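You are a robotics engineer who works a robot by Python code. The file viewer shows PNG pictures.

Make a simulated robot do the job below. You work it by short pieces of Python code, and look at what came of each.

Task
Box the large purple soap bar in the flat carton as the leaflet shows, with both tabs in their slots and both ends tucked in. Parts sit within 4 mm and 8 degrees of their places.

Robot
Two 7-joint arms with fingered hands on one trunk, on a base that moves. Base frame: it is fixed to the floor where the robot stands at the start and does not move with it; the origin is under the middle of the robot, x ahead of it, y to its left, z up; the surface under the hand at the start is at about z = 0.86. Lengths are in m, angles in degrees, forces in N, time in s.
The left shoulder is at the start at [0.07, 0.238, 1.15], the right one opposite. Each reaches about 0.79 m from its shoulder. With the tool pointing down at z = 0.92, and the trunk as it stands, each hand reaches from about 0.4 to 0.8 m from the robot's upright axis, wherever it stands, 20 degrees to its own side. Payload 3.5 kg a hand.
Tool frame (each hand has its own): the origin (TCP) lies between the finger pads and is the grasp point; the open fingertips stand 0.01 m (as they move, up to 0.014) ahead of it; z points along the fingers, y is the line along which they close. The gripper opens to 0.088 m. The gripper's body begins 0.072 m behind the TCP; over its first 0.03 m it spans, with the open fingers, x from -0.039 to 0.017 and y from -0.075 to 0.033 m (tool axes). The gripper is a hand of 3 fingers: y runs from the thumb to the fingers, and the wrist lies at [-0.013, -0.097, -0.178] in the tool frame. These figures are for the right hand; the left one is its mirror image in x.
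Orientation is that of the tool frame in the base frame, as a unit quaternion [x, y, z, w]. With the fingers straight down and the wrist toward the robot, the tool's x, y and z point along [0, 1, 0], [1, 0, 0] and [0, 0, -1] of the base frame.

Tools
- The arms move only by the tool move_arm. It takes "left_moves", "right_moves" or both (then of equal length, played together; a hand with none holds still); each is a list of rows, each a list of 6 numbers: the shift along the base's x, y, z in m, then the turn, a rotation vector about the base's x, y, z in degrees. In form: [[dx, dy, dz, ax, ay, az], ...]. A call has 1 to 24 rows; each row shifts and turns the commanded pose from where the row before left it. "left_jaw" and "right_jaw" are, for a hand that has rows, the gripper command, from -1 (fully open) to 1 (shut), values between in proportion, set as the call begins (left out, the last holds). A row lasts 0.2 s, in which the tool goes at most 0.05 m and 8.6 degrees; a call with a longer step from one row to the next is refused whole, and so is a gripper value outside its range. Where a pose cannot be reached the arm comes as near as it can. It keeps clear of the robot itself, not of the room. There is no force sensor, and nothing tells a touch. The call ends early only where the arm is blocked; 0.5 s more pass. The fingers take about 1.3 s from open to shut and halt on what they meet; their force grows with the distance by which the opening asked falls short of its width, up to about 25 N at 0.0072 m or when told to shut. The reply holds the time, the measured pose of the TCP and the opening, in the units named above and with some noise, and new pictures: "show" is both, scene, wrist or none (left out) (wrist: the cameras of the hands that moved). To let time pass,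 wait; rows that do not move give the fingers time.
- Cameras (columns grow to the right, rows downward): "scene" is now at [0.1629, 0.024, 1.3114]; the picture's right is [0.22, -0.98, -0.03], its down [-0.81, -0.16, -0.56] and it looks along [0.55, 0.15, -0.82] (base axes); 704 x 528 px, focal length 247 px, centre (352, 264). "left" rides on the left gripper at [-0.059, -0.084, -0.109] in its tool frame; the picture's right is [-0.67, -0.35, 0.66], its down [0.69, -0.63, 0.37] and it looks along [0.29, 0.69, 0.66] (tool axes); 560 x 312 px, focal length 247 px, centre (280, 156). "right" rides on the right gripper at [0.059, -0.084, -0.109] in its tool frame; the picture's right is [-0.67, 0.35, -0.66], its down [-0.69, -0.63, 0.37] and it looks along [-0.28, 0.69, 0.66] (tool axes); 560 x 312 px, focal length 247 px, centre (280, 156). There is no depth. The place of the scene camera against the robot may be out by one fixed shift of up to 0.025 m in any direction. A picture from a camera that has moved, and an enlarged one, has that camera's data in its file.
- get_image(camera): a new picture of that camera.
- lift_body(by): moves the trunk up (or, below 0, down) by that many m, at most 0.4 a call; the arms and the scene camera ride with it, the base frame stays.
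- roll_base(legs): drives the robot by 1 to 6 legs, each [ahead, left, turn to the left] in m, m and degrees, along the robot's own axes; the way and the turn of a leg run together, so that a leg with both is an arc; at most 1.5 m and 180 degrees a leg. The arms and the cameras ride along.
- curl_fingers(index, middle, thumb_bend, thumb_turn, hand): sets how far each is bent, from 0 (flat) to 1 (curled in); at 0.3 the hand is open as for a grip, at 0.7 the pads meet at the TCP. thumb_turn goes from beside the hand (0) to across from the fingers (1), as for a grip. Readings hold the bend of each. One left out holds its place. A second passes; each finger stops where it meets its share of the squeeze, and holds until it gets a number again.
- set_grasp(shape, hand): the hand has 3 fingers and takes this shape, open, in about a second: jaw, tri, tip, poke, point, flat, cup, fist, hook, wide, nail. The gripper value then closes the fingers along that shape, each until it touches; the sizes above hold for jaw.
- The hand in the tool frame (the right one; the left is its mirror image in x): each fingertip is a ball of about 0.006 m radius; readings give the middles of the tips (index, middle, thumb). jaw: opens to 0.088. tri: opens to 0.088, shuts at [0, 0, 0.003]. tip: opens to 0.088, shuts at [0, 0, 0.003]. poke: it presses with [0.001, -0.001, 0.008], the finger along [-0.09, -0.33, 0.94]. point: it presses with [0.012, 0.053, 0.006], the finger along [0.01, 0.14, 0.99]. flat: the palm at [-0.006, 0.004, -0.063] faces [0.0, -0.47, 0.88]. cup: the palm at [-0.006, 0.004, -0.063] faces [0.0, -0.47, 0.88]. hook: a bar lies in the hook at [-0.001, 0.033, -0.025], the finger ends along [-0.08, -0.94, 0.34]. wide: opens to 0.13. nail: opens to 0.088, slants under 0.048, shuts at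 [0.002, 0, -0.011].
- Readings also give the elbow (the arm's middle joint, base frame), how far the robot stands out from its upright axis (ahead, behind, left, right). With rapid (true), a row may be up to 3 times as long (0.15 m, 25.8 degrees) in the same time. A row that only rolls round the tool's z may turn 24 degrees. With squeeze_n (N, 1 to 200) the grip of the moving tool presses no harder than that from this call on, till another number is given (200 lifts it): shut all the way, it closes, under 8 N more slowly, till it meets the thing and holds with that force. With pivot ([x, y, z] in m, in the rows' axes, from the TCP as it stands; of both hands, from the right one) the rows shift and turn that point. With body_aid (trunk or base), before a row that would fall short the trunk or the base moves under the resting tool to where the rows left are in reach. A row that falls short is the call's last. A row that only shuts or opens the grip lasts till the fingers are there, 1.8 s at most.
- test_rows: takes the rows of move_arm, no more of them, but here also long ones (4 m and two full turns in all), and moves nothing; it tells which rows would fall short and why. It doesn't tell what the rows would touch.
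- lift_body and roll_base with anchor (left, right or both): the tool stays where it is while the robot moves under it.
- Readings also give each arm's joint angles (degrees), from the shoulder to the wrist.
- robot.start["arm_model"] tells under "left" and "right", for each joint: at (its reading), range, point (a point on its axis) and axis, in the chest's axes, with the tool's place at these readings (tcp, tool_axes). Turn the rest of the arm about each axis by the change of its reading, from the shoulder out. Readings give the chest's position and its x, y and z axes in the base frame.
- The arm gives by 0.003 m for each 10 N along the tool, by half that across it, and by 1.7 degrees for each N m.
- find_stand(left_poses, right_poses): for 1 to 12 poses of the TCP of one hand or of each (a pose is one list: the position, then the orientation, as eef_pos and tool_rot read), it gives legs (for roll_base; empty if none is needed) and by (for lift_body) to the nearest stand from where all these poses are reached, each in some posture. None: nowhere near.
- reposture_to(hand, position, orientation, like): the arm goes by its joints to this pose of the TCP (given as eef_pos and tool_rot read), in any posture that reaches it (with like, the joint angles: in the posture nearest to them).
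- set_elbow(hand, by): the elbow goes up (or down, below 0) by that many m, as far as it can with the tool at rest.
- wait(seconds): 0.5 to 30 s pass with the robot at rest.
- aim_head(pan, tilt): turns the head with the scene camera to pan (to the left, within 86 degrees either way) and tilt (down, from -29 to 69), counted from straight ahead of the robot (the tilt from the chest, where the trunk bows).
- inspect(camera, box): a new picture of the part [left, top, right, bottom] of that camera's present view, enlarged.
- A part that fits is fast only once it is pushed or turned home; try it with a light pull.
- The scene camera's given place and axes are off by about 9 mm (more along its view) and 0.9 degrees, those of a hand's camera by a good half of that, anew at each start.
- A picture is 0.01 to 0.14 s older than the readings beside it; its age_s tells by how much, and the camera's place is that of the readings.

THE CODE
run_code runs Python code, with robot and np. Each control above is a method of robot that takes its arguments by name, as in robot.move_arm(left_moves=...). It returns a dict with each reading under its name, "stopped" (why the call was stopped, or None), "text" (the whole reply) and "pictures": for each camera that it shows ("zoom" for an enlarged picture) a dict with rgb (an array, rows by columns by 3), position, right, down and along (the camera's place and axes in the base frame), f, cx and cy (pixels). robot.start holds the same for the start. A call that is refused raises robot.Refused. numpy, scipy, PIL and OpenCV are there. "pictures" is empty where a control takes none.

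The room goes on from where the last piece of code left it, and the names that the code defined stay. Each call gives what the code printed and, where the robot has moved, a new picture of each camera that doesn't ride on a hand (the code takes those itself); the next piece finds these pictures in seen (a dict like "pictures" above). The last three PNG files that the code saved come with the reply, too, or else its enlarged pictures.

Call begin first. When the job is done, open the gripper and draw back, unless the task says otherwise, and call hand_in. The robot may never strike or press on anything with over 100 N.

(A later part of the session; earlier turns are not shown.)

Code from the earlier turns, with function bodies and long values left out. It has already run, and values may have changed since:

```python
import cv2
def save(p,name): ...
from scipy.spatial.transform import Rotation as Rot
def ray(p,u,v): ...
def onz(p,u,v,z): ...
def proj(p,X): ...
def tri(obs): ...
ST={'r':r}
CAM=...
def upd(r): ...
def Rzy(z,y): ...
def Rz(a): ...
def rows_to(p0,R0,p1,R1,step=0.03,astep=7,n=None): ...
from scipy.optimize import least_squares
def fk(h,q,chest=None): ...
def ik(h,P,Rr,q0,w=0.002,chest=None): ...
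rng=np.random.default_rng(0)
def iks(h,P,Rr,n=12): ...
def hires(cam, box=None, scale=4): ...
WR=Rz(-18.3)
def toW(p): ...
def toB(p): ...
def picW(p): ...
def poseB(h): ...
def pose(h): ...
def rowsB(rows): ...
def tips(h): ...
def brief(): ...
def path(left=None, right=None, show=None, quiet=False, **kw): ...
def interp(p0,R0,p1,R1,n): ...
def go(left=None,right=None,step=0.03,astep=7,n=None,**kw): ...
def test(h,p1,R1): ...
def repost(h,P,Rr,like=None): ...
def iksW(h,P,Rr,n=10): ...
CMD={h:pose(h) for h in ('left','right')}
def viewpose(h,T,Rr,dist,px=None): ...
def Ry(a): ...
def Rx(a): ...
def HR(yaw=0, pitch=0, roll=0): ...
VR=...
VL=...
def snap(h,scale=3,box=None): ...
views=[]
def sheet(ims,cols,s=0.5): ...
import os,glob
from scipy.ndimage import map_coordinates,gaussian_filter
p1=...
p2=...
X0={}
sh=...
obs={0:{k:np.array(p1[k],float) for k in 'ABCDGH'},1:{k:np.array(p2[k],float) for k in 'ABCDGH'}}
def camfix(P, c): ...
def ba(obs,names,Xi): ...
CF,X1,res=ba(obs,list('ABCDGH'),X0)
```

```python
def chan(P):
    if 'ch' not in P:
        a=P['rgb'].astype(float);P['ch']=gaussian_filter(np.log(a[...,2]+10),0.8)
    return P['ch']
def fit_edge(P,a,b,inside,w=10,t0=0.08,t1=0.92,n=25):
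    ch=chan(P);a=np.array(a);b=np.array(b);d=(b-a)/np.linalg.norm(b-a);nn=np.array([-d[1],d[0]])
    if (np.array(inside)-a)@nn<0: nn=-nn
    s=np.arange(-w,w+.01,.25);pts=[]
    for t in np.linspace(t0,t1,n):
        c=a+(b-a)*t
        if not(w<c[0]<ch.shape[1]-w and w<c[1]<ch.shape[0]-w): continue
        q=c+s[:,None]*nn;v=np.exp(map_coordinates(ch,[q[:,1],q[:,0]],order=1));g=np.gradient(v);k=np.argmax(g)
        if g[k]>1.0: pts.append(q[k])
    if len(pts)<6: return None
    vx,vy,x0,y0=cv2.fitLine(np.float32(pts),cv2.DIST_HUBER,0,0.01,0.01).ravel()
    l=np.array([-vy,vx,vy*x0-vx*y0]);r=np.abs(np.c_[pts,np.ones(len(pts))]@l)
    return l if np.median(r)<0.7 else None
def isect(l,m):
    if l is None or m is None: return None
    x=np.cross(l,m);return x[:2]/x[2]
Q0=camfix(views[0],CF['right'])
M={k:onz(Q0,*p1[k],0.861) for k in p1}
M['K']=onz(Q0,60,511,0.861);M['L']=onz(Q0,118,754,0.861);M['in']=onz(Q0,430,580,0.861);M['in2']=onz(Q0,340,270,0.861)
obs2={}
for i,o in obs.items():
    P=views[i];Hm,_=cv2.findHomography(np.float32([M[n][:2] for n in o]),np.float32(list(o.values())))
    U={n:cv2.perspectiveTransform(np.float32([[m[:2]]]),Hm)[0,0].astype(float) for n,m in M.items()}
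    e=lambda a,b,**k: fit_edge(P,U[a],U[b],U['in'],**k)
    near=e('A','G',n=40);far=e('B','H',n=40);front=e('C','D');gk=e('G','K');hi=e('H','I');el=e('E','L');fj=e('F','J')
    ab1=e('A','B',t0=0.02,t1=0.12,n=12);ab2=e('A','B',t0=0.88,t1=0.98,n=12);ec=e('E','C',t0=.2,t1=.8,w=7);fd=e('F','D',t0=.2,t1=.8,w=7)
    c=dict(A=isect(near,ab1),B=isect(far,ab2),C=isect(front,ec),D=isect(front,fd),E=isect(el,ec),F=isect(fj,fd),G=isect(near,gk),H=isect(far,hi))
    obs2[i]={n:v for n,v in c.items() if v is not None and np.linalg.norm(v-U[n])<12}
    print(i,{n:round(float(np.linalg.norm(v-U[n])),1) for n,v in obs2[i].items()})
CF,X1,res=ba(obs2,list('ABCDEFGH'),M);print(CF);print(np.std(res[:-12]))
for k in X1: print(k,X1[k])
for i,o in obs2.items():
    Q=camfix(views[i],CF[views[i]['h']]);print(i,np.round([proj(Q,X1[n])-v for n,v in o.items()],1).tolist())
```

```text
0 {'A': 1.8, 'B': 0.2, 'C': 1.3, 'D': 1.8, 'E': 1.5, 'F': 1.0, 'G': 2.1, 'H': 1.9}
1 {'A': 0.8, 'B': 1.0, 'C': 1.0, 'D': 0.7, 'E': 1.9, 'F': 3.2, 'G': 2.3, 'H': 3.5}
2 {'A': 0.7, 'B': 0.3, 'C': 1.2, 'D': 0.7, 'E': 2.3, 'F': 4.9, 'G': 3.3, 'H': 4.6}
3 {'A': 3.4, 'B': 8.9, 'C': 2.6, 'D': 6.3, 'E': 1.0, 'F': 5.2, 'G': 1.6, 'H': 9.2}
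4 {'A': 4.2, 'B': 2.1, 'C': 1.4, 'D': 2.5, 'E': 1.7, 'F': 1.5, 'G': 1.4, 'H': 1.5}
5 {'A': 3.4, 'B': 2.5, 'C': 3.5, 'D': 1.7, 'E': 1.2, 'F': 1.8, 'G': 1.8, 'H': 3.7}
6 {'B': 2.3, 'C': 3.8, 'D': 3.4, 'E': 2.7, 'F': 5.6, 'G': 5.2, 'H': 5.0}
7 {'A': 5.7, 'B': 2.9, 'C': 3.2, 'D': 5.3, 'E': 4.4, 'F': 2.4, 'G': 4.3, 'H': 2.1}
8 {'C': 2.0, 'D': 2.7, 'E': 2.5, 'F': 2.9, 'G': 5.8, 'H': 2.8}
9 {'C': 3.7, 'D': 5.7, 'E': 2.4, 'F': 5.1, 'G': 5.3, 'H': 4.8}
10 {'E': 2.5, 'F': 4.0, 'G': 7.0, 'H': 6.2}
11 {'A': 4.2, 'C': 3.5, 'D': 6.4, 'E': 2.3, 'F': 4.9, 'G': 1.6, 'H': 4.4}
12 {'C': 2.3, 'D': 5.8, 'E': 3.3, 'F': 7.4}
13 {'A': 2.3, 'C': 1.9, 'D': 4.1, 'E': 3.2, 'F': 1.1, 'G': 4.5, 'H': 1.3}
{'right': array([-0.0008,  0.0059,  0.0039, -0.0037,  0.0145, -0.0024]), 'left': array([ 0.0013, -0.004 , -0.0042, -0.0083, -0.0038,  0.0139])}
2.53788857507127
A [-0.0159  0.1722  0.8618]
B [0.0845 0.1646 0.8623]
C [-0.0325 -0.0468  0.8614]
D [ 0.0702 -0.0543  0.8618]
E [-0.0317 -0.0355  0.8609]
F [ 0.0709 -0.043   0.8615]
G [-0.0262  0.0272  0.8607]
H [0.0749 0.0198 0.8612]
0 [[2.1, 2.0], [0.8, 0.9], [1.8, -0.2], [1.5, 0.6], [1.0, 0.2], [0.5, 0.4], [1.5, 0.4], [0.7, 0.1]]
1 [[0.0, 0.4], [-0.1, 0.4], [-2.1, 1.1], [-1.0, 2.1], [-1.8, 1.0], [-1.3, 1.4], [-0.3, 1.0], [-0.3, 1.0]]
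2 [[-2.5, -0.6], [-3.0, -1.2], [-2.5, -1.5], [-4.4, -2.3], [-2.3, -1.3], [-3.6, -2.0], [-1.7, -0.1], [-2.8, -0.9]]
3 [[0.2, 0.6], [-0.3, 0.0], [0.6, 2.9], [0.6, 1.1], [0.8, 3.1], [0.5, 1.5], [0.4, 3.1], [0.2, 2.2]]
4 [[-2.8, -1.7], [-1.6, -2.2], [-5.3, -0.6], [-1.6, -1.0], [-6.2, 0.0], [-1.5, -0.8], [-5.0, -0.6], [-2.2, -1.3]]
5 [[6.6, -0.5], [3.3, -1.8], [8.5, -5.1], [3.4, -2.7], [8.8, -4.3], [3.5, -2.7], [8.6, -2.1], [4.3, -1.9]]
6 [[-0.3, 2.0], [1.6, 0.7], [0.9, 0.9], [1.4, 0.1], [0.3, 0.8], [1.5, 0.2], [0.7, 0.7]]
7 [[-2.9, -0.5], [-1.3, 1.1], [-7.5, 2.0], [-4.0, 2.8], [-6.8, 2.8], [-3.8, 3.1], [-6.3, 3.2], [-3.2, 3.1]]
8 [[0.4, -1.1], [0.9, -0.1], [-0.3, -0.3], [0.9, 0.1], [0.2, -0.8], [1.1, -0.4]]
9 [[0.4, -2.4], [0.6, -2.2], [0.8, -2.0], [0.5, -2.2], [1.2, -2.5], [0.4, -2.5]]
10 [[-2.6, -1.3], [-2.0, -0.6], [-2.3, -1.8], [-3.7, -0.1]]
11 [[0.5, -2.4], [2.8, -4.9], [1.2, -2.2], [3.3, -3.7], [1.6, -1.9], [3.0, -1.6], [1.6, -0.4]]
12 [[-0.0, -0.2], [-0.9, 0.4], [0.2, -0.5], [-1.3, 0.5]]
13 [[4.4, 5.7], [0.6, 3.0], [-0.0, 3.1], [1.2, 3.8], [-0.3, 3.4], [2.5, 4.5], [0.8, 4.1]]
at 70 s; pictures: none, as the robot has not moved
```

```python
def ba2(obs,names,Xi,sp=0.0006,sa=0.003):
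    ids=list(obs);nv=len(ids)
    def f(x):
        cs={'right':x[:6],'left':x[6:12]};pv=x[12:12+6*nv].reshape(-1,6);X=x[12+6*nv:].reshape(-1,3);res=[]
        for j,i in enumerate(ids):
            Q=camfix(views[i],cs[views[i]['h']]+pv[j])
            for n,uv in obs[i].items(): res+=list((proj(Q,X[names.index(n)])-uv)/0.5)
        return np.r_[res,x[:3]/0.005,x[6:9]/0.005,x[3:6]/0.01,x[9:12]/0.01,(pv/np.r_[[sp]*3,[sa]*3]).ravel()]
    s=least_squares(f,np.r_[CF['right'],CF['left'],np.zeros(6*nv),np.array([Xi[n] for n in names]).ravel()],x_scale=0.01)
    nr=2*sum(len(o) for o in obs.values())
    return {'right':s.x[:6],'left':s.x[6:12]},dict(zip(names,s.x[12+6*nv:].reshape(-1,3))),s.fun[:nr]*0.5,s.x[12:12+6*nv].reshape(-1,6)
CF,X1,res,PV=ba2(obs2,list('ABCDEFGH'),X1);print(CF,np.std(res));print((PV*[1e3,1e3,1e3,57.3,57.3,57.3]).round(2))
for k in X1: print(k,X1[k])
VF=[camfix(v,CF[v['h']]+PV[i]) for i,v in enumerate(views)]
def ortho(P,o,ex,ey,rx,ry,res=0.0002,grid=0.01):
    # picture of the plane o+a*ex+b*ey ; columns a, rows -b
    a=np.arange(rx[0],rx[1],res);b=np.arange(ry[1],ry[0],-res)
    Xs=np.array(o)+a[None,:,None]*np.array(ex)+b[:,None,None]*np.array(ey)-P['position']
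    w=Xs@P['along'];u=P['cx']+P['f']*(Xs@P['right'])/w;v=P['cy']+P['f']*(Xs@P['down'])/w
    im=cv2.remap(np.asarray(P['rgb']),u.astype(np.float32),v.astype(np.float32),cv2.INTER_CUBIC)
    if grid:
        for g in np.arange(np.ceil(rx[0]/grid),rx[1]/grid):
            c=int(round((g*grid-rx[0])/res))
            for g2 in np.arange(np.ceil(ry[0]/grid),ry[1]/grid):
                rr=int(round((ry[1]-g2*grid)/res));cv2.drawMarker(im,(c,rr),(255,0,0),cv2.MARKER_CROSS,5)
            cv2.putText(im,str(int(round(g*grid*1000))),(c-10,12),0,0.38,(255,255,0),1)
        for g2 in np.arange(np.ceil(ry[0]/grid),ry[1]/grid):
            cv2.putText(im,str(int(round(g2*grid*1000))),(2,int(round((ry[1]-g2*grid)/res))+4),0,0.38,(255,255,0),1)
    return im
ex=(X1['D']-X1['C']+X1['B']-X1['A']);ex[2]=0;ex/=np.linalg.norm(ex);ey=np.array([-ex[1],ex[0],0]);print(np.degrees(np.arctan2(ex[1],ex[0])))
o=(X1['E']+X1['F']+X1['G']+X1['H'])/4;print(o)
for k in X1: print(k,(np.array([ex,ey,[0,0,1]])@(X1[k]-o)*1000).round(1))
save(ortho(VF[2],o,ex,ey,(-0.12,0.12),(-0.06,0.19)),'o.png')
```

```text
{'right': array([-0.0015,  0.0074,  0.0071, -0.0049,  0.013 , -0.0084]), 'left': array([ 0.    ,  0.0004, -0.0031, -0.0002, -0.0051,  0.0046])} 0.2113958555092699
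[[-0.35  0.3   0.11 -0.05 -0.03 -0.04]
 [ 0.02 -0.72 -0.63  0.02  0.02  0.07]
 [ 0.62 -0.24  0.55  0.07  0.11  0.01]
 [-0.5  -0.14  0.    0.1   0.03 -0.03]
 [ 0.32 -0.19 -0.21 -0.02  0.08 -0.1 ]
 [-0.    1.09  0.16 -0.2  -0.1   0.02]
 [-0.13 -0.    0.12  0.05 -0.04  0.02]
 [ 0.37  0.47  0.85  0.    0.07 -0.02]
 [-0.32  0.43  0.5   0.06 -0.04  0.04]
 [-0.16  0.39  0.15 -0.05 -0.02  0.07]
 [ 0.29  0.24 -0.58 -0.11  0.06 -0.03]
 [-0.28 -0.24 -0.53 -0.   -0.16  0.  ]
 [-0.09 -0.29 -0.43 -0.   -0.05 -0.04]
 [ 0.2  -1.   -0.01  0.1   0.11 -0.01]]
A [-0.0157  0.17    0.8617]
B [0.0838 0.1633 0.862 ]
C [-0.0308 -0.0468  0.8623]
D [ 0.0705 -0.0533  0.8622]
E [-0.03   -0.0357  0.862 ]
F [ 0.0711 -0.0423  0.8622]
G [-0.0252  0.0259  0.862 ]
H [0.0744 0.0195 0.8621]
-3.7840776736372863
[ 0.0226 -0.0082  0.8621]
A [-50.  175.3  -0.4]
B [ 49.8 175.1  -0.1]
C [-50.7 -42.1   0.2]
D [ 50.8 -41.9   0.2]
E [-50.7 -31.   -0.1]
F [ 50.7 -30.9   0.1]
G [-49.9  30.8  -0.1]
H [49.9 31.   0.1]
at 70 s; pictures: o.png
```

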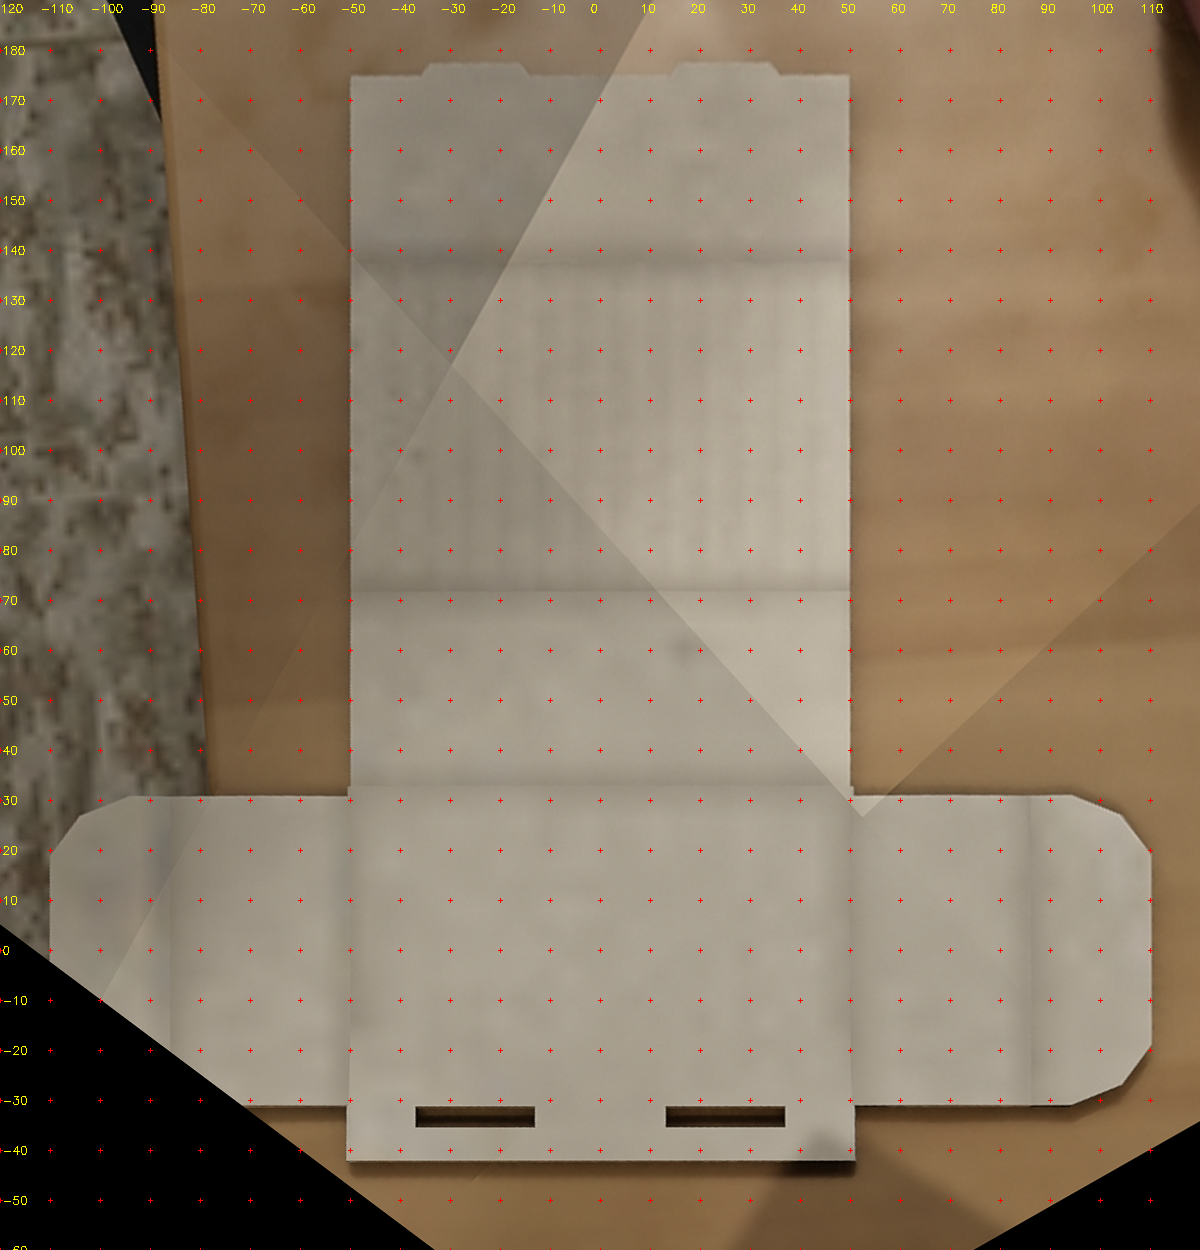

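```python
def zoom(cam,box):
    P=picW(robot.inspect(camera=cam,box=[int(b) for b in box])['pictures']['zoom'])
    if cam!='scene':
        P['tool']=pose(cam);P['h']=cam;P=camfix(P,CF[cam])
    return P
def drawtips(P,im=None,hs=('left','right'),rad=0.006):
    im=np.ascontiguousarray(P['rgb']).copy() if im is None else im
    for h in hs:
        for t in tips(h):
            d=(t-P['position'])@P['along']
            if d<0.02: continue
            n=(t-P['position']);n/=np.linalg.norm(n);a=np.cross(n,P['right']);a/=np.linalg.norm(a);b=np.cross(n,a)
            pts=np.array([proj(P,t+rad*(np.cos(k)*a+np.sin(k)*b)) for k in np.linspace(0,6.283,25)])
            if np.abs(pts).max()<1e4: cv2.polylines(im,[np.int32(pts*16)],True,(255,0,0),1,cv2.LINE_AA,4)
    return im
go(left=([0.0,0.2,1.0],HR(-45)),right=([0.0,-0.2,1.0],HR(45)))
TP=[];ims=[]
for j in (-1,1):
    go(left=(None,None),right=(None,None),n=2,left_jaw=j,right_jaw=j);upd(robot.wait(seconds=1))
    for h in('left','right'):
        P=picW(robot.get_image(camera=h)['pictures'][h]);c=proj(P,tips(h)[:2].mean(0) if j<0 else tips(h).mean(0))
        P=zoom(h,[c[0]-47,c[1]-26,c[0]+47,c[1]+26]);P['tips']=tips(h);TP.append(P);ims.append(drawtips(P,hs=[h]))
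save(sheet(ims,2,1.0),'sheet.png');print(ST['r']['left_fingertips'],ST['r']['right_fingertips'])
```

```text
left err mm [-1.3  0.4  3.9] deg 0.2
right err mm [-2.8 -0.7  0.3] deg 0.1
left err mm [-1.3  0.4  3.9] deg 0.2
right err mm [-2.7 -0.7  0.3] deg 0.1
left err mm [-1.2  0.5  3.9] deg 0.2
right err mm [-2.6 -0.7  0.3] deg 0.1
[[-0.0035, -0.0019, 0.0015], [0.0083, 0.0012, 0.0028], [0.0018, 0.0001, 0.0]] [[0.0049, -0.0032, 0.0013], [-0.0096, 0.0009, 0.002], [-0.0013, 0.0028, -0.0002]]
at 78 s; pictures: scene, sheet.png
```

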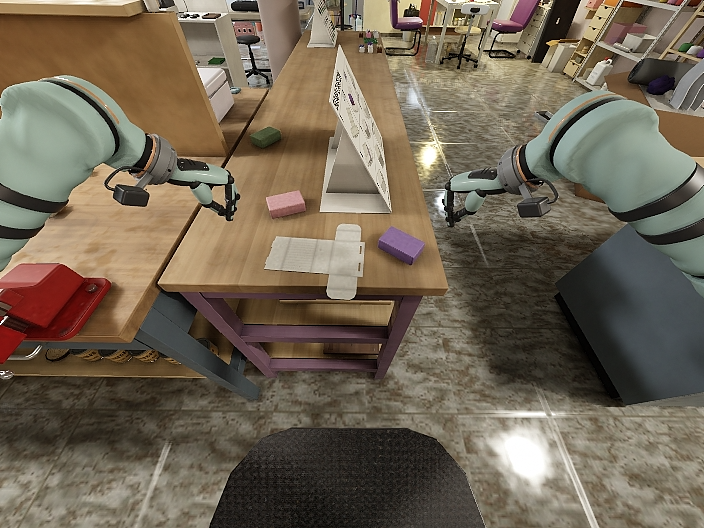

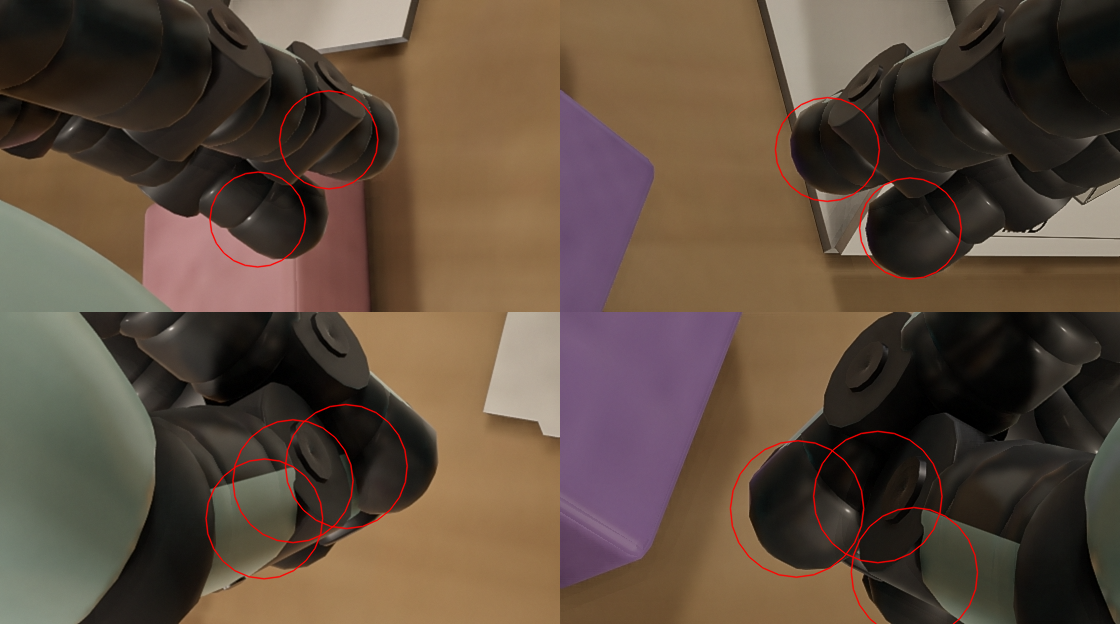

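```python
tipobs=[(0,0,(353,136)),(0,1,(283,215)),(1,0,(276,149)),(1,1,(351,232)),(2,0,(383,153)),(3,0,(243,198))]
CF0={h:CF[h].copy() for h in CF}
def unfix(P,c):
    Rt=P['tool'][1];Q=dict(P);Q['position']=np.array(P['position'])-Rt.apply(c[:3]);dR=Rot.from_rotvec(-Rt.apply(c[3:6]))
    for k in('right','down','along'): Q[k]=dR.apply(P[k])
    return Q
TPraw=[unfix(P,CF0[P['h']]) for P in TP]
def ba3(obs,names,Xi,sp=0.0006,sa=0.002):
    ids=list(obs);nv=len(ids)
    def f(x):
        cs={'right':x[:6],'left':x[6:12]};pv=x[12:12+6*nv].reshape(-1,6);X=x[12+6*nv:].reshape(-1,3);res=[]
        for j,i in enumerate(ids):
            Q=camfix(views[i],cs[views[i]['h']]+pv[j])
            for n,uv in obs[i].items(): res+=list((proj(Q,X[names.index(n)])-uv)/0.5)
        for i,k,uv in tipobs:
            Q=camfix(TPraw[i],cs[TPraw[i]['h']]);res+=list((proj(Q,Q['tips'][k])-uv)/6)
        return np.r_[res,x[:3]/0.005,x[6:9]/0.005,x[3:6]/0.01,x[9:12]/0.01,(pv/np.r_[[sp]*3,[sa]*3]).ravel()]
    s=least_squares(f,np.r_[CF['right'],CF['left'],np.zeros(6*nv),np.array([Xi[n] for n in names]).ravel()],x_scale=0.01)
    nr=2*sum(len(o) for o in obs.values());print('tips',s.fun[nr:nr+12]*6)
    return {'right':s.x[:6],'left':s.x[6:12]},dict(zip(names,s.x[12+6*nv:].reshape(-1,3))),s.fun[:nr]*0.5,s.x[12:12+6*nv].reshape(-1,6)
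CF,X1,res,PV=ba3(obs2,list('ABCDEFGH'),X1);print(CF,np.std(res));print((PV*[1e3,1e3,1e3,57.3,57.3,57.3]).round(2))
VF=[camfix(v,CF[v['h']]+PV[i]) for i,v in enumerate(views)]
o=(X1['E']+X1['F']+X1['G']+X1['H'])/4;print(o)
for k in X1: print(k,(np.array([ex,ey,[0,0,1]])@(X1[k]-o)*1000).round(1))
def sync(*hs):
    for h in hs or ('left','right'): CMD[h]=pose(h)
def goto(left=None,right=None,tol=0.0008,**kw):
    # free-air move with correction from the measured pose
    T={h:t for h,t in (('left',left),('right',right)) if t is not None}
    T={h:(np.array(t[0],float) if t[0] is not None else CMD[h][0],t[1] if t[1] is not None else CMD[h][1]) for h,t in T.items()}
    sync(*T);r=go(**T,quiet=True,**kw)
    for it in range(2):
        if r['stopped']: return r
        bad={h:T[h] for h in T if np.linalg.norm(pose(h)[0]-T[h][0])>tol or np.degrees((pose(h)[1]*T[h][1].inv()).magnitude())>0.6}
        if not bad: break
        if any(np.linalg.norm(pose(h)[0]-T[h][0])>0.012 for h in bad): print('FAR OFF');break
        sync(*bad);r=go(**bad,quiet=True)
    for h in T:
        e=pose(h)[0]-T[h][0]
        if np.linalg.norm(e)>0.0012: print(h,'err mm',(e*1000).round(1))
    return r
goto(left=([0.0,0.2,1.0],HR(-45)),right=([0.0,-0.2,1.0],HR(45)),left_jaw=-1,right_jaw=-1);brief()
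for i in range(4): upd(robot.wait(seconds=0.5));print(pose('left')[0],pose('right')[0])
```

```text
tips [ -7.0795   2.3069  -8.1931   2.6791 -12.4507   2.1706  -4.7336  -2.8194 -14.5371  -3.8317  -7.3743  -1.6197]
{'right': array([-0.0011,  0.0069,  0.0063, -0.0067,  0.0147, -0.0056]), 'left': array([ 0.0017,  0.0005, -0.0055,  0.003 , -0.0053,  0.0078])} 0.21946008322471325
[[-0.55  0.31 -0.21 -0.04  0.01 -0.03]
 [-0.23 -0.57 -0.82 -0.02 -0.    0.09]
 [ 0.3  -0.2   0.26  0.02  0.01  0.02]
 [-0.81 -0.06 -0.08  0.05 -0.06 -0.01]
 [ 0.36 -0.06 -0.34 -0.    0.04 -0.05]
 [-0.25  1.25  0.   -0.19 -0.05  0.01]
 [-0.5  -0.   -0.19  0.02 -0.07  0.06]
 [ 0.21  0.56  1.16  0.    0.08  0.  ]
 [-0.65  0.2   0.89  0.1  -0.04  0.05]
 [-0.63  0.08  0.31  0.03 -0.09  0.08]
 [ 0.05  0.14 -0.6  -0.05 -0.03 -0.03]
 [-0.59 -0.32 -0.49 -0.01 -0.15 -0.01]
 [-0.32 -0.28 -0.37  0.02 -0.08 -0.04]
 [ 0.12 -1.36  0.72  0.1   0.09  0.05]]
[ 0.0227 -0.0076  0.8623]
A [-49.7 176.4   0. ]
B [ 50.5 175.9   0.3]
C [-51.1 -42.1   0.2]
D [ 50.9 -42.3  -0. ]
E [-51.  -31.   -0.1]
F [ 50.8 -31.1  -0.1]
G [-50.1  31.1   0.1]
H [50.3 31.   0.1]
left err mm [-0.1 -1.8 -1. ]
left [-0.0001  0.1982  0.999 ] z [-0.   -0.01 -1.  ] y [ 0.71 -0.71  0.  ] w 0.0826 q [47, 60, -18, 113, 106, -95, 31]
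right [-0.0005 -0.2     1.0005] z [-0.  0. -1.] y [0.71 0.71 0.  ] w 0.0854 q [53, 61, -27, 116, 102, -91, 38]
t 80.6 stopped None
[0.0005 0.1978 1.0002] [-0.0005 -0.1998  1.0005]
[0.0006 0.1978 1.0001] [-0.0005 -0.1998  1.0004]
[0.0006 0.1978 1.0001] [-0.0005 -0.1998  1.0004]
[0.0006 0.1978 1.0001] [-0.0005 -0.1998  1.0004]
at 83 s; pictures: scene
```

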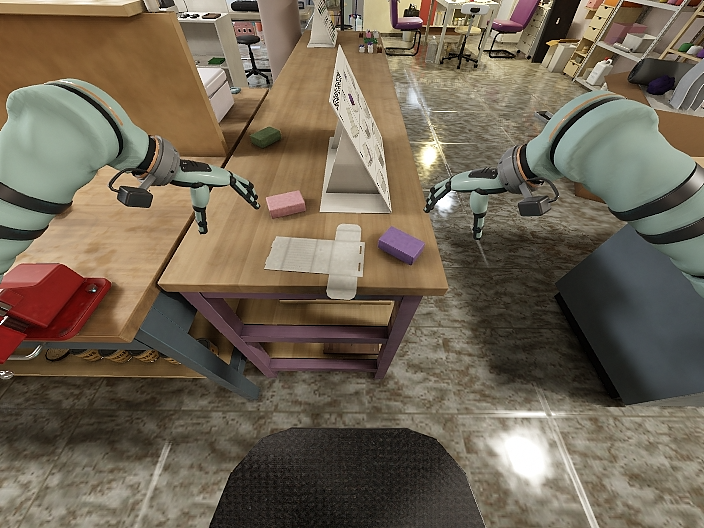

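```python
sync()
p0={h:CMD[h][0].copy() for h in CMD}
for d in [(0,0,-.005),(0,0,0),(0,0,-.005),(0,0,0),(.005,0,0),(0,0,0),(0,.005,0),(0,0,0),(0,.001,0),(0,.002,0),(0,.003,0),(0,0,0),(0,0,-.05),(0,0,0)]:
    r=go(left=(p0['left']+d,None),right=(p0['right']+d,None),quiet=True)
    a=[((pose(h)[0]-CMD[h][0])*1000).round(1) for h in CMD]
    upd(robot.wait(seconds=0.5))
    print(d,a,[((pose(h)[0]-CMD[h][0])*1000).round(1) for h in CMD],ST['r']['chest position'])
print(r['text'])
```

```text
(0, 0, -0.005) [array([-1.7, -1.4, -0.5]), array([-0.3, -1.5, -0.8])] [array([-1.8, -1.3, -0.4]), array([-0.4, -1.5, -0.8])] [-0.0018, 0.2864, 1.1514]
(0, 0, 0) [array([-1.8, -2.1, -1.2]), array([ 1.6, -0.3, -1. ])] [array([-1.8, -1.9, -1.4]), array([ 1.7, -0.3, -1. ])] [-0.0018, 0.2864, 1.1514]
(0, 0, -0.005) [array([-0. , -1.8, -0.6]), array([ 0.8, -0.1,  0.3])] [array([-0. , -1.8, -0.5]), array([ 0.7, -0.2,  0.3])] [-0.0018, 0.2864, 1.1514]
(0, 0, 0) [array([ 0.3, -1.1, -1. ]), array([ 0.6, -1.2, -2.2])] [array([ 0.2, -1. , -1.1]), array([ 0.7, -1.2, -1.7])] [-0.0019, 0.2864, 1.1514]
(0.005, 0, 0) [array([-0. , -0.4, -1.6]), array([1.7, 0.4, 0.3])] [array([ 0.2, -0.3, -1.7]), array([2.1, 0.6, 0.3])] [-0.0018, 0.2863, 1.1514]
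(0, 0, 0) [array([-0.3,  0.4,  0.4]), array([-1.3, -3.1,  0.3])] [array([-0.1,  0.5,  0.2]), array([-0.9, -2.9,  0.1])] [-0.0018, 0.2864, 1.1514]
(0, 0.005, 0) [array([ 1.5, -0.7,  0.3]), array([ 0.4, -1.8, -0.4])] [array([ 1.5, -0.7,  0.3]), array([ 0.5, -1.8, -0.4])] [-0.0018, 0.2864, 1.1514]
(0, 0, 0) [array([-0.6, -0.9,  0.3]), array([ 1.3, -0.7, -1. ])] [array([-0.6, -0.7,  0.2]), array([ 0.3, -1.9, -1.3])] [-0.0017, 0.2858, 1.1476]
(0, 0.001, 0) [array([ 0. , -0.4, -2.3]), array([ 0.9, -0.6, -0.1])] [array([-0.1, -0.4, -2.3]), array([ 0.9, -0.6, -0.1])] [-0.0018, 0.2859, 1.1476]
(0, 0.002, 0) [array([ 1.6, -1. , -2.2]), array([ 2. , -1.1, -1.4])] [array([-0.4, -0.4, -0.3]), array([ 2. , -1.2, -1.4])] [-0.0018, 0.286, 1.1476]
(0, 0.003, 0) [array([ 0.5, -1. , -0.8]), array([ 2.2, -2.2, -0.9])] [array([ 0.4, -1.1, -0.8]), array([ 2.1, -2.1, -0.9])] [-0.0018, 0.2859, 1.1476]
(0, 0, 0) [array([ 0.1, -2. , -0.2]), array([ 1.4, -1. , -1.5])] [array([ 0.2, -1.6, -0.1]), array([ 1.3, -0.8, -1.5])] [-0.0018, 0.2859, 1.1476]
(0, 0, -0.05) [array([-0.2,  0.2,  0.7]), array([ 2.1, -1.2, -1.1])] [array([0. , 0.2, 0.9]), array([ 2.3, -1.1, -0.9])] [-0.0017, 0.2864, 1.1506]
(0, 0, 0) [array([ 1.9, -2. , -1.7]), array([ 1.2, -1.6, -1.4])] [array([ 2.1, -1.8, -1.8]), array([ 1.4, -1.6, -0.9])] [-0.0016, 0.2864, 1.1504]
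t: 98.0
left_eef_pos: [0.5239, 0.3451, 0.9984]
left_tool_rot: [0.973, 0.231, -0.001, 0.001]
left_width: 0.0826
left_shape: jaw
left_bend: [0.3, 0.3, 0.34, 0.97]
left_fingertips: [[-0.0046, 0.049, 0.0017], [0.0092, 0.0498, 0.0028], [0.0002, -0.0497, 0.0011]]
left_joint angles: [47.9, 60.1, -19.0, 112.1, 105.5, -94.9, 30.6]
left_elbow: [0.3554, 0.6633, 1.0593]
right_eef_pos: [0.3974, -0.0314, 0.999]
right_tool_rot: [0.524, 0.851, 0.002, -0.001]
right_width: 0.0854
right_shape: jaw
right_bend: [0.31, 0.3, 0.33, 0.97]
right_fingertips: [[0.0052, 0.0488, 0.0021], [-0.0093, 0.05, 0.0034], [-0.0003, -0.0498, 0.0015]]
right_joint angles: [52.8, 60.6, -26.8, 115.5, 101.4, -90.9, 37.6]
right_elbow: [0.0857, -0.2258, 1.0712]
left joints allow a turn about the tool's z of: [80.0, -100.0]
right joints allow a turn about the tool's z of: [90.0, -90.0]
trunk travel left (down, up): [-0.227, 0.228]
robot x, y, heading: [-0.0169, 0.2922, -17.3]
stands out: [0.555, 0.259, 0.545, 0.538]
chest position: [-0.0017, 0.2864, 1.1505]
chest axes: [[0.9437, -0.2997, -0.1403], [0.3027, 0.9531, 0.0], [0.1337, -0.0424, 0.9901]]
head pan, tilt: [0.0, 45.0]
at 99 s; pictures: scene
```

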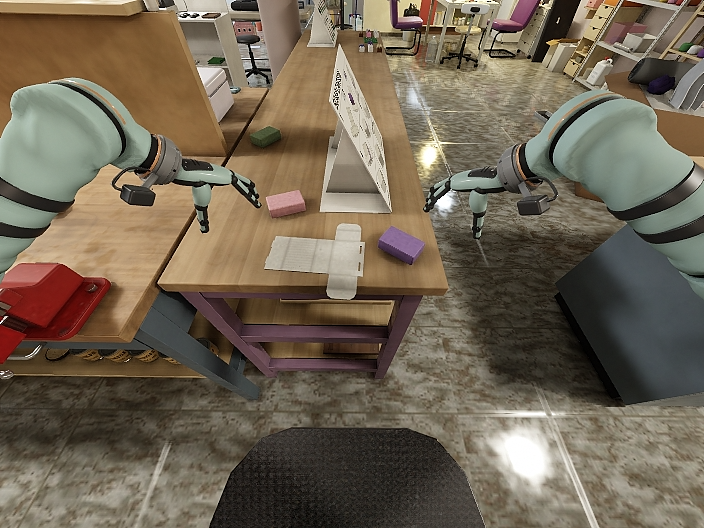

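```python
P0=np.array([0.06,-0.05,0.99]);R0=HR(60)
go(right=(P0,R0),quiet=True)
ref=None
for i in range(8):
    go(right=(P0+rng.normal(0,0.004,3),R0),quiet=True);go(right=(P0,R0),quiet=True)
    z=picW(robot.inspect(camera='right',box=[40,190,180,268])['pictures']['zoom'])
    g=cv2.cvtColor(np.asarray(z['rgb']),cv2.COLOR_RGB2GRAY).astype(np.float32)
    if ref is None: ref=g;z0=z;Xr=onz(z,280,156,0.862)
    Wm=np.eye(2,3,dtype=np.float32);cv2.findTransformECC(ref,g,Wm,cv2.MOTION_TRANSLATION)
    print(((pose('right')[0]-P0)*1000).round(1),'img shift',Wm[:,2].round(1),'pred',(proj(z,Xr)-[280,156]).round(1),ST['r']['right_joint angles'])
print(z['f']/np.dot(Xr-z['position'],z['along'])/1000,'px/mm')
```

```text
[ 3.5  0.6 -1.7] img shift [-0. -0.] pred [-0.1 -0. ] [70.0, 34.4, -38.3, 90.1, 96.3, -91.4, 24.9]
[ 1.6 -0.4 -2. ] img shift [ 3.8 -5.1] pred [ 4.7 -1.3] [69.9, 34.6, -38.3, 90.2, 96.3, -91.3, 24.9]
[ 0.9 -0.2 -3.2] img shift [12.1 -4.9] pred [10.  -4.6] [69.8, 34.8, -38.5, 90.6, 96.2, -91.2, 25.1]
[ 0.4 -0.6 -1.7] img shift [14.1 -6.9] pred [12.  -1.8] [69.9, 34.9, -38.5, 90.7, 96.4, -91.2, 25.2]
[ 2.6 -1.1 -1. ] img shift [ 7.  -9.1] pred [ 7.9 -6.4] [70.1, 35.0, -38.6, 90.4, 96.6, -91.1, 25.0]
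[-0.3 -0.8 -1.8] img shift [ 20.8 -10.6] pred [ 16.  -10.1] [69.5, 34.7, -37.8, 91.0, 96.4, -92.1, 25.5]
[ 0.8 -0.3 -1.2] img shift [19.  -6.5] pred [15.4 -8. ] [69.5, 34.6, -37.9, 91.0, 96.3, -92.0, 25.5]
[ 1.4  0.1 -0.9] img shift [ 9.3 -6.9] pred [ 3.7 -8.1] [69.7, 34.5, -37.9, 90.5, 96.3, -91.9, 25.2]
5.073467822556291 px/mm
at 111 s; pictures: scene, 271_zoom.png, 274_zoom.png, 277_zoom.png
```

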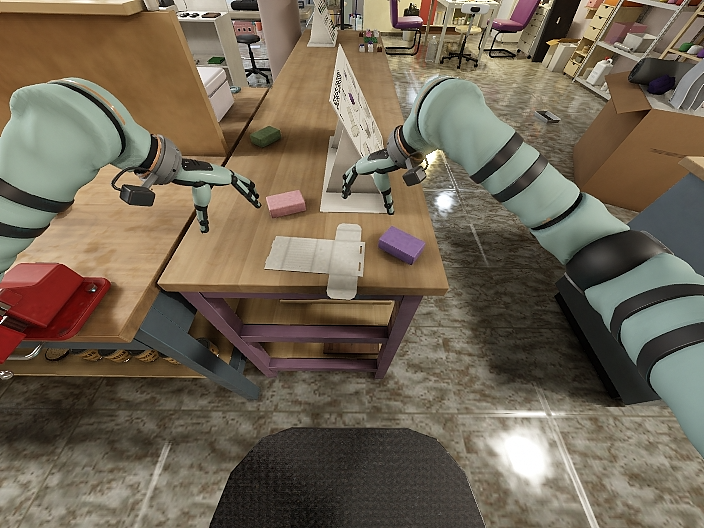

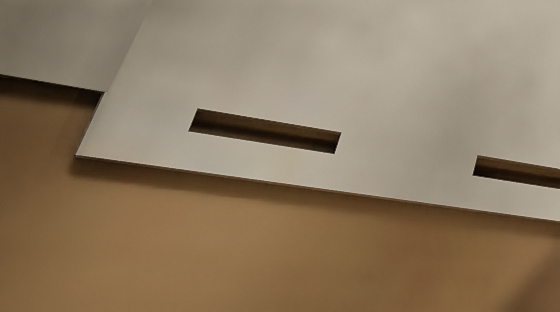

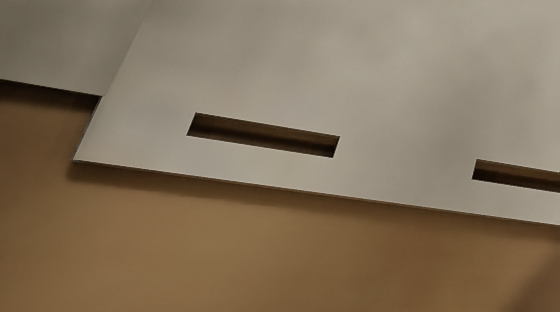

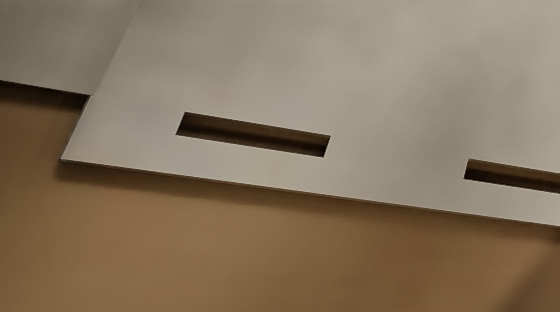

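```python
def handpts(h,P,Rr,tp=None):
    s=1 if h=='right' else -1
    tp=np.array(ST['r'][h+'_fingertips']) if tp is None else tp
    d={'idx':tp[0],'mid':tp[1],'thb':tp[2],'cam':CAM[h]['p'],'wrist':np.array([-0.013*s,-0.097,-0.178]),'b1':np.array([-0.039*s,-0.075,-0.09]),'b2':np.array([0.017*s,-0.075,-0.09])}
    return {k:(np.array(P)+Rr.apply(v)).round(3) for k,v in d.items()}
for a,dist in [((75,45,0),0.30),((75,40,0),0.28),((70,35,-10),0.28)]:
    P,Rr=viewpose('right',[0.0,-0.04,0.862],HR(*a),dist,px=(200,110))
    print(P,handpts('right',P,Rr));print(ik('right',toB(P),WR*Rr,ST['r']['right_joint angles']))
```

```text
[ 0.0329 -0.2167  0.8664] {'idx': array([ 0.037, -0.181,  0.899]), 'mid': array([ 0.052, -0.183,  0.899]), 'thb': array([ 0.024, -0.25 ,  0.83 ]), 'cam': array([-0.059, -0.333,  0.884]), 'wrist': array([-0.005, -0.408,  0.924]), 'b1': array([ 0.04 , -0.339,  0.877]), 'b2': array([-0.014, -0.325,  0.877])}
(array([ 29.6254,  22.683 ,  10.7968,  75.2005, 129.1583, -99.676 , -47.8069]), np.float64(7.369291015079981e-06), np.float64(0.004125442985386803), array([ 0.0704, -0.0986,  0.8994]))
[ 0.037  -0.1963  0.8773] {'idx': array([ 0.042, -0.158,  0.907]), 'mid': array([ 0.056, -0.16 ,  0.907]), 'thb': array([ 0.028, -0.232,  0.844]), 'cam': array([-0.055, -0.311,  0.907]), 'wrist': array([ 0.001, -0.382,  0.951]), 'b1': array([ 0.045, -0.318,  0.898]), 'b2': array([-0.009, -0.303,  0.898])}
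(array([ 30.7376,  24.3009,   5.8398,  80.1207, 123.577 , -94.5547, -43.4966]), np.float64(6.7477609836057645e-06), np.float64(0.003965735849183622), array([ 0.0746, -0.1046,  0.9047]))
[ 0.0038 -0.197   0.8992] {'idx': array([ 0.014, -0.156,  0.925]), 'mid': array([ 0.027, -0.161,  0.926]), 'thb': array([-0.009, -0.235,  0.869]), 'cam': array([-0.111, -0.288,  0.931]), 'wrist': array([-0.075, -0.361,  0.989]), 'b1': array([-0.015, -0.314,  0.934]), 'b2': array([-0.064, -0.29 ,  0.926])}
(array([ 19.004 ,  29.028 ,   2.4044, 105.2948, 106.188 , -75.4571, -37.6401]), np.float64(2.648999110929215e-06), np.float64(0.0052335724996482895), array([ 0.0081, -0.1153,  0.892 ]))
at 111 s; pictures: none, as the robot has not moved
```

```python
goto(right=([0.0,-0.30,0.99],HR(72,42)),tol=0.003)
goto(right=([0.0,-0.30,0.885],HR(72,42)),tol=0.003);brief()
def look(cam,X,w=94):
    W,H=(704,528) if cam=='scene' else (560,312)
    P=picW(robot.get_image(camera=cam)['pictures'][cam])
    if cam!='scene': P['tool']=pose(cam);P=camfix(P,CF[cam])
    c=proj(P,X);h=w*H/W
    x0=int(np.clip(c[0]-w/2,0,W-w));y0=int(np.clip(c[1]-h/2,0,H-h))
    return zoom(cam,[x0,y0,x0+w,y0+round(h)])
a=look('right',[-0.03,-0.045,0.862]);b=look('right',[0.10,-0.045,0.862]);c=look('right',[0.04,-0.13,0.88],140);d=look('right',[0.02,0.1,0.862])
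SV=[a,b,c,d]
save(sheet([a,b,c,d],2,1.5),'sheet.png');print(a['position'])
```

```text
right err mm [-1.6  1.   1.3]
left [0.0028 0.195  1.    ] z [-0.   -0.01 -1.  ] y [ 0.71 -0.71  0.  ] w 0.0826 q [48, 60, -19, 112, 106, -95, 31]
right [-0.0016 -0.299   0.8863] z [ 0.21  0.64 -0.74] y [0.23 0.71 0.67] w 0.0854 q [21, 39, 7, 83, 142, -94, -49]
t 116.1 stopped None
[-0.0959 -0.4002  0.9109]
at 116 s; pictures: scene, sheet.png
```

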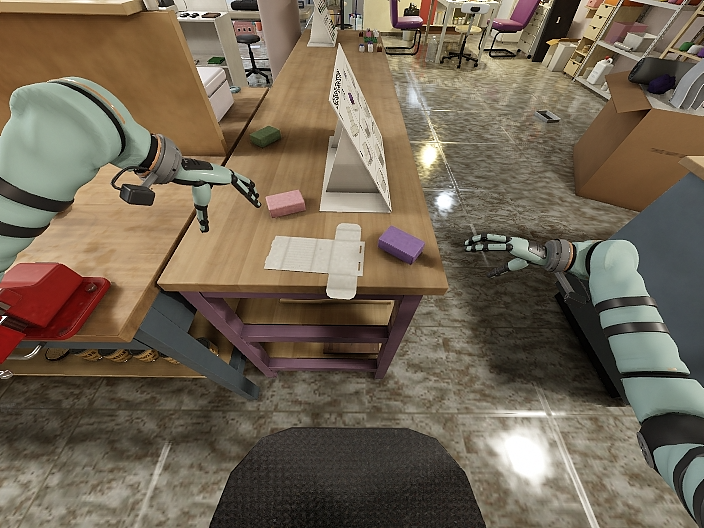

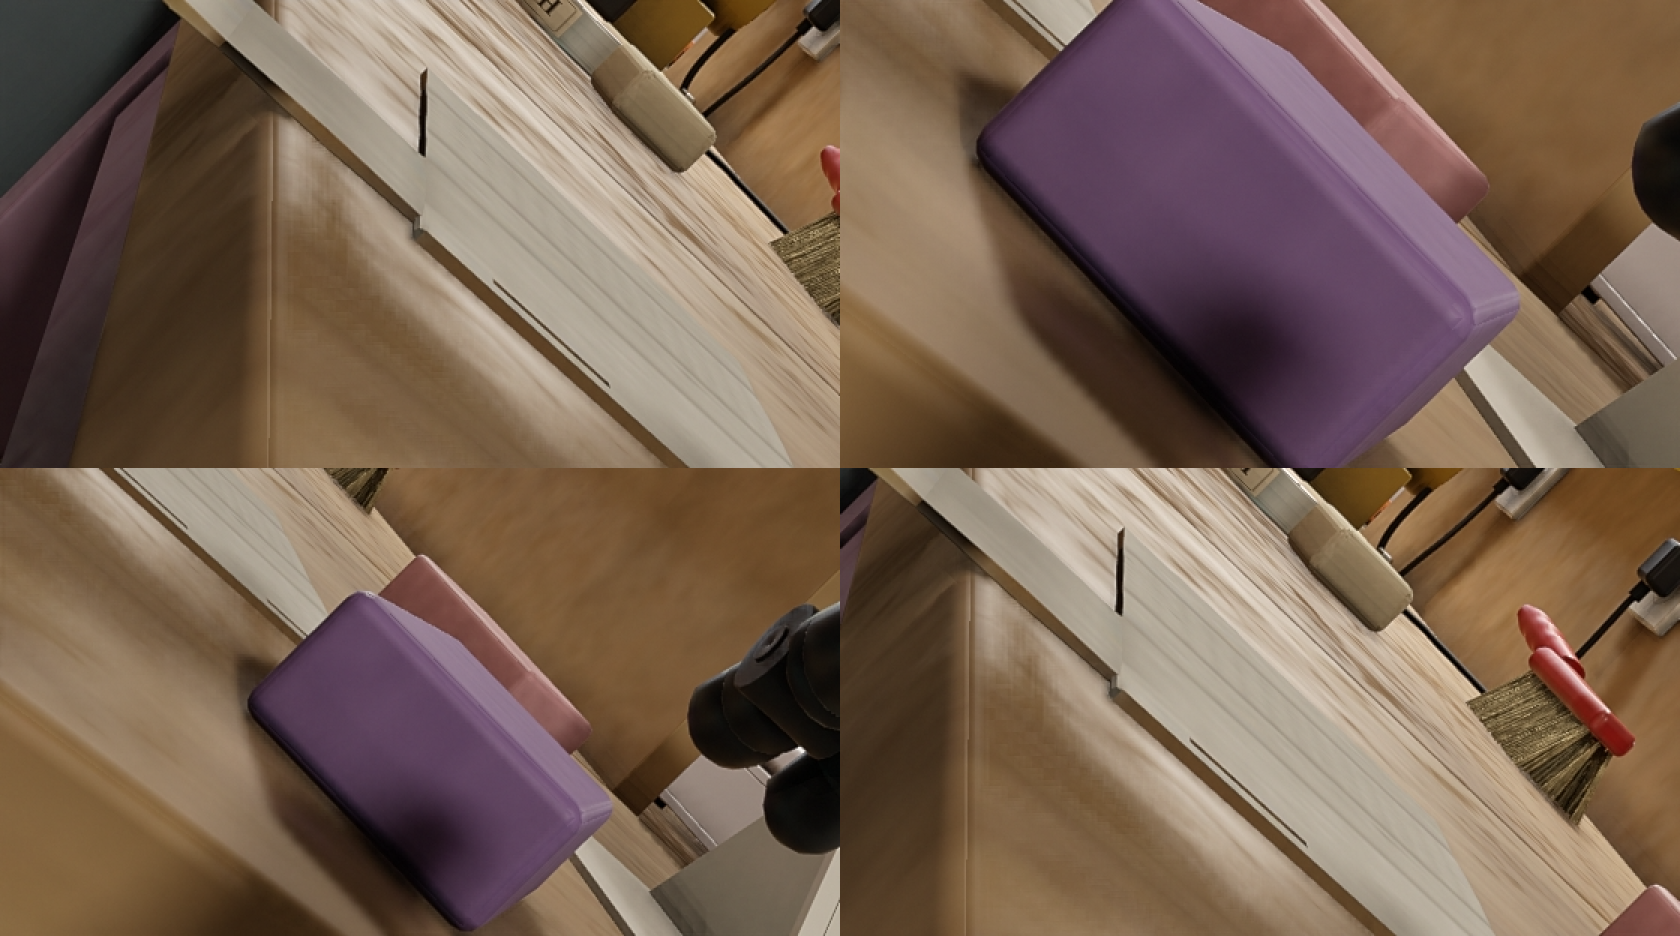

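```python
def upright(P,X=None,f=None,size=(700,500)):
    # re-render a picture as an upright virtual camera looking at X
    a=(np.array(X)-P['position']) if X is not None else ray(P,P['rgb'].shape[1]/2,P['rgb'].shape[0]/2)[1]
    a=a/np.linalg.norm(a);r_=np.cross(a,[0,0,1]);r_/=np.linalg.norm(r_);d=np.cross(a,r_)
    f=f or P['f'];Q=dict(position=P['position'],along=a,right=r_,down=d,f=f,cx=size[0]/2,cy=size[1]/2)
    K=lambda p:np.array([[p['f'],0,p['cx']],[0,p['f'],p['cy']],[0,0,1]])
    A=lambda p:np.array([p['right'],p['down'],p['along']])
    Hm=K(Q)@A(Q)@np.linalg.inv(A(P))@np.linalg.inv(K(P))
    Q['rgb']=cv2.warpPerspective(np.asarray(P['rgb']),Hm,size,flags=cv2.INTER_CUBIC);return Q
goto(right=([0.0,-0.30,1.0],HR(72,20)),tol=0.005)
goto(right=([0.03,-0.10,1.02],HR(85,0)),tol=0.005)
goto(right=([0.03,-0.10,1.02],HR(85,0,25)),tol=0.005)
ims=[];SH={}
for s in ['jaw','poke','point','flat','hook','nail']:
    r=upd(robot.set_grasp(shape=s,hand='right'));upd(robot.wait(seconds=0.5));r=ST['r'];SH[s]=np.array(r['right_fingertips']);print(s,r['right_bend'],r['right_fingertips'])
    P=look('scene',pose('right')[0]+[0,-0.04,0.04],150);ims.append(drawtips(P))
save(sheet(ims,3,0.85),'sheet.png')
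```

```text
right err mm [ 1.4 -0.4 -1.3]
right err mm [ 2.5  0.6 -0.1]
jaw [0.31, 0.3, 0.33, 0.97] [[0.0052, 0.0488, 0.0021], [-0.0093, 0.05, 0.0034], [-0.0003, -0.0498, 0.0015]]
poke [0.71, 0.93, 1.0, 1.0] [[0.0017, 0.0009, 0.0019], [-0.0067, -0.0032, -0.0398], [0.005, -0.0032, -0.0339]]
point [0.28, 1.0, 0.99, 0.87] [[0.0118, 0.0528, -0.0001], [-0.0072, -0.0062, -0.0479], [0.0145, 0.0258, -0.022]]
flat [0.0, 0.0, 0.7, 0.0] [[0.01, 0.081, -0.0211], [-0.0095, 0.0891, -0.0173], [0.0338, 0.0478, -0.0396]]
hook [0.59, 0.52, 0.75, 0.13] [[0.0064, 0.028, -0.0146], [-0.0085, 0.0303, -0.0093], [0.0405, 0.0398, -0.035]]
nail [0.31, 0.93, 0.33, 0.97] [[0.0007, 0.0484, 0.0017], [-0.0068, -0.0028, -0.0393], [0.0003, -0.0502, 0.0004]]
at 132 s; pictures: scene, sheet.png
```

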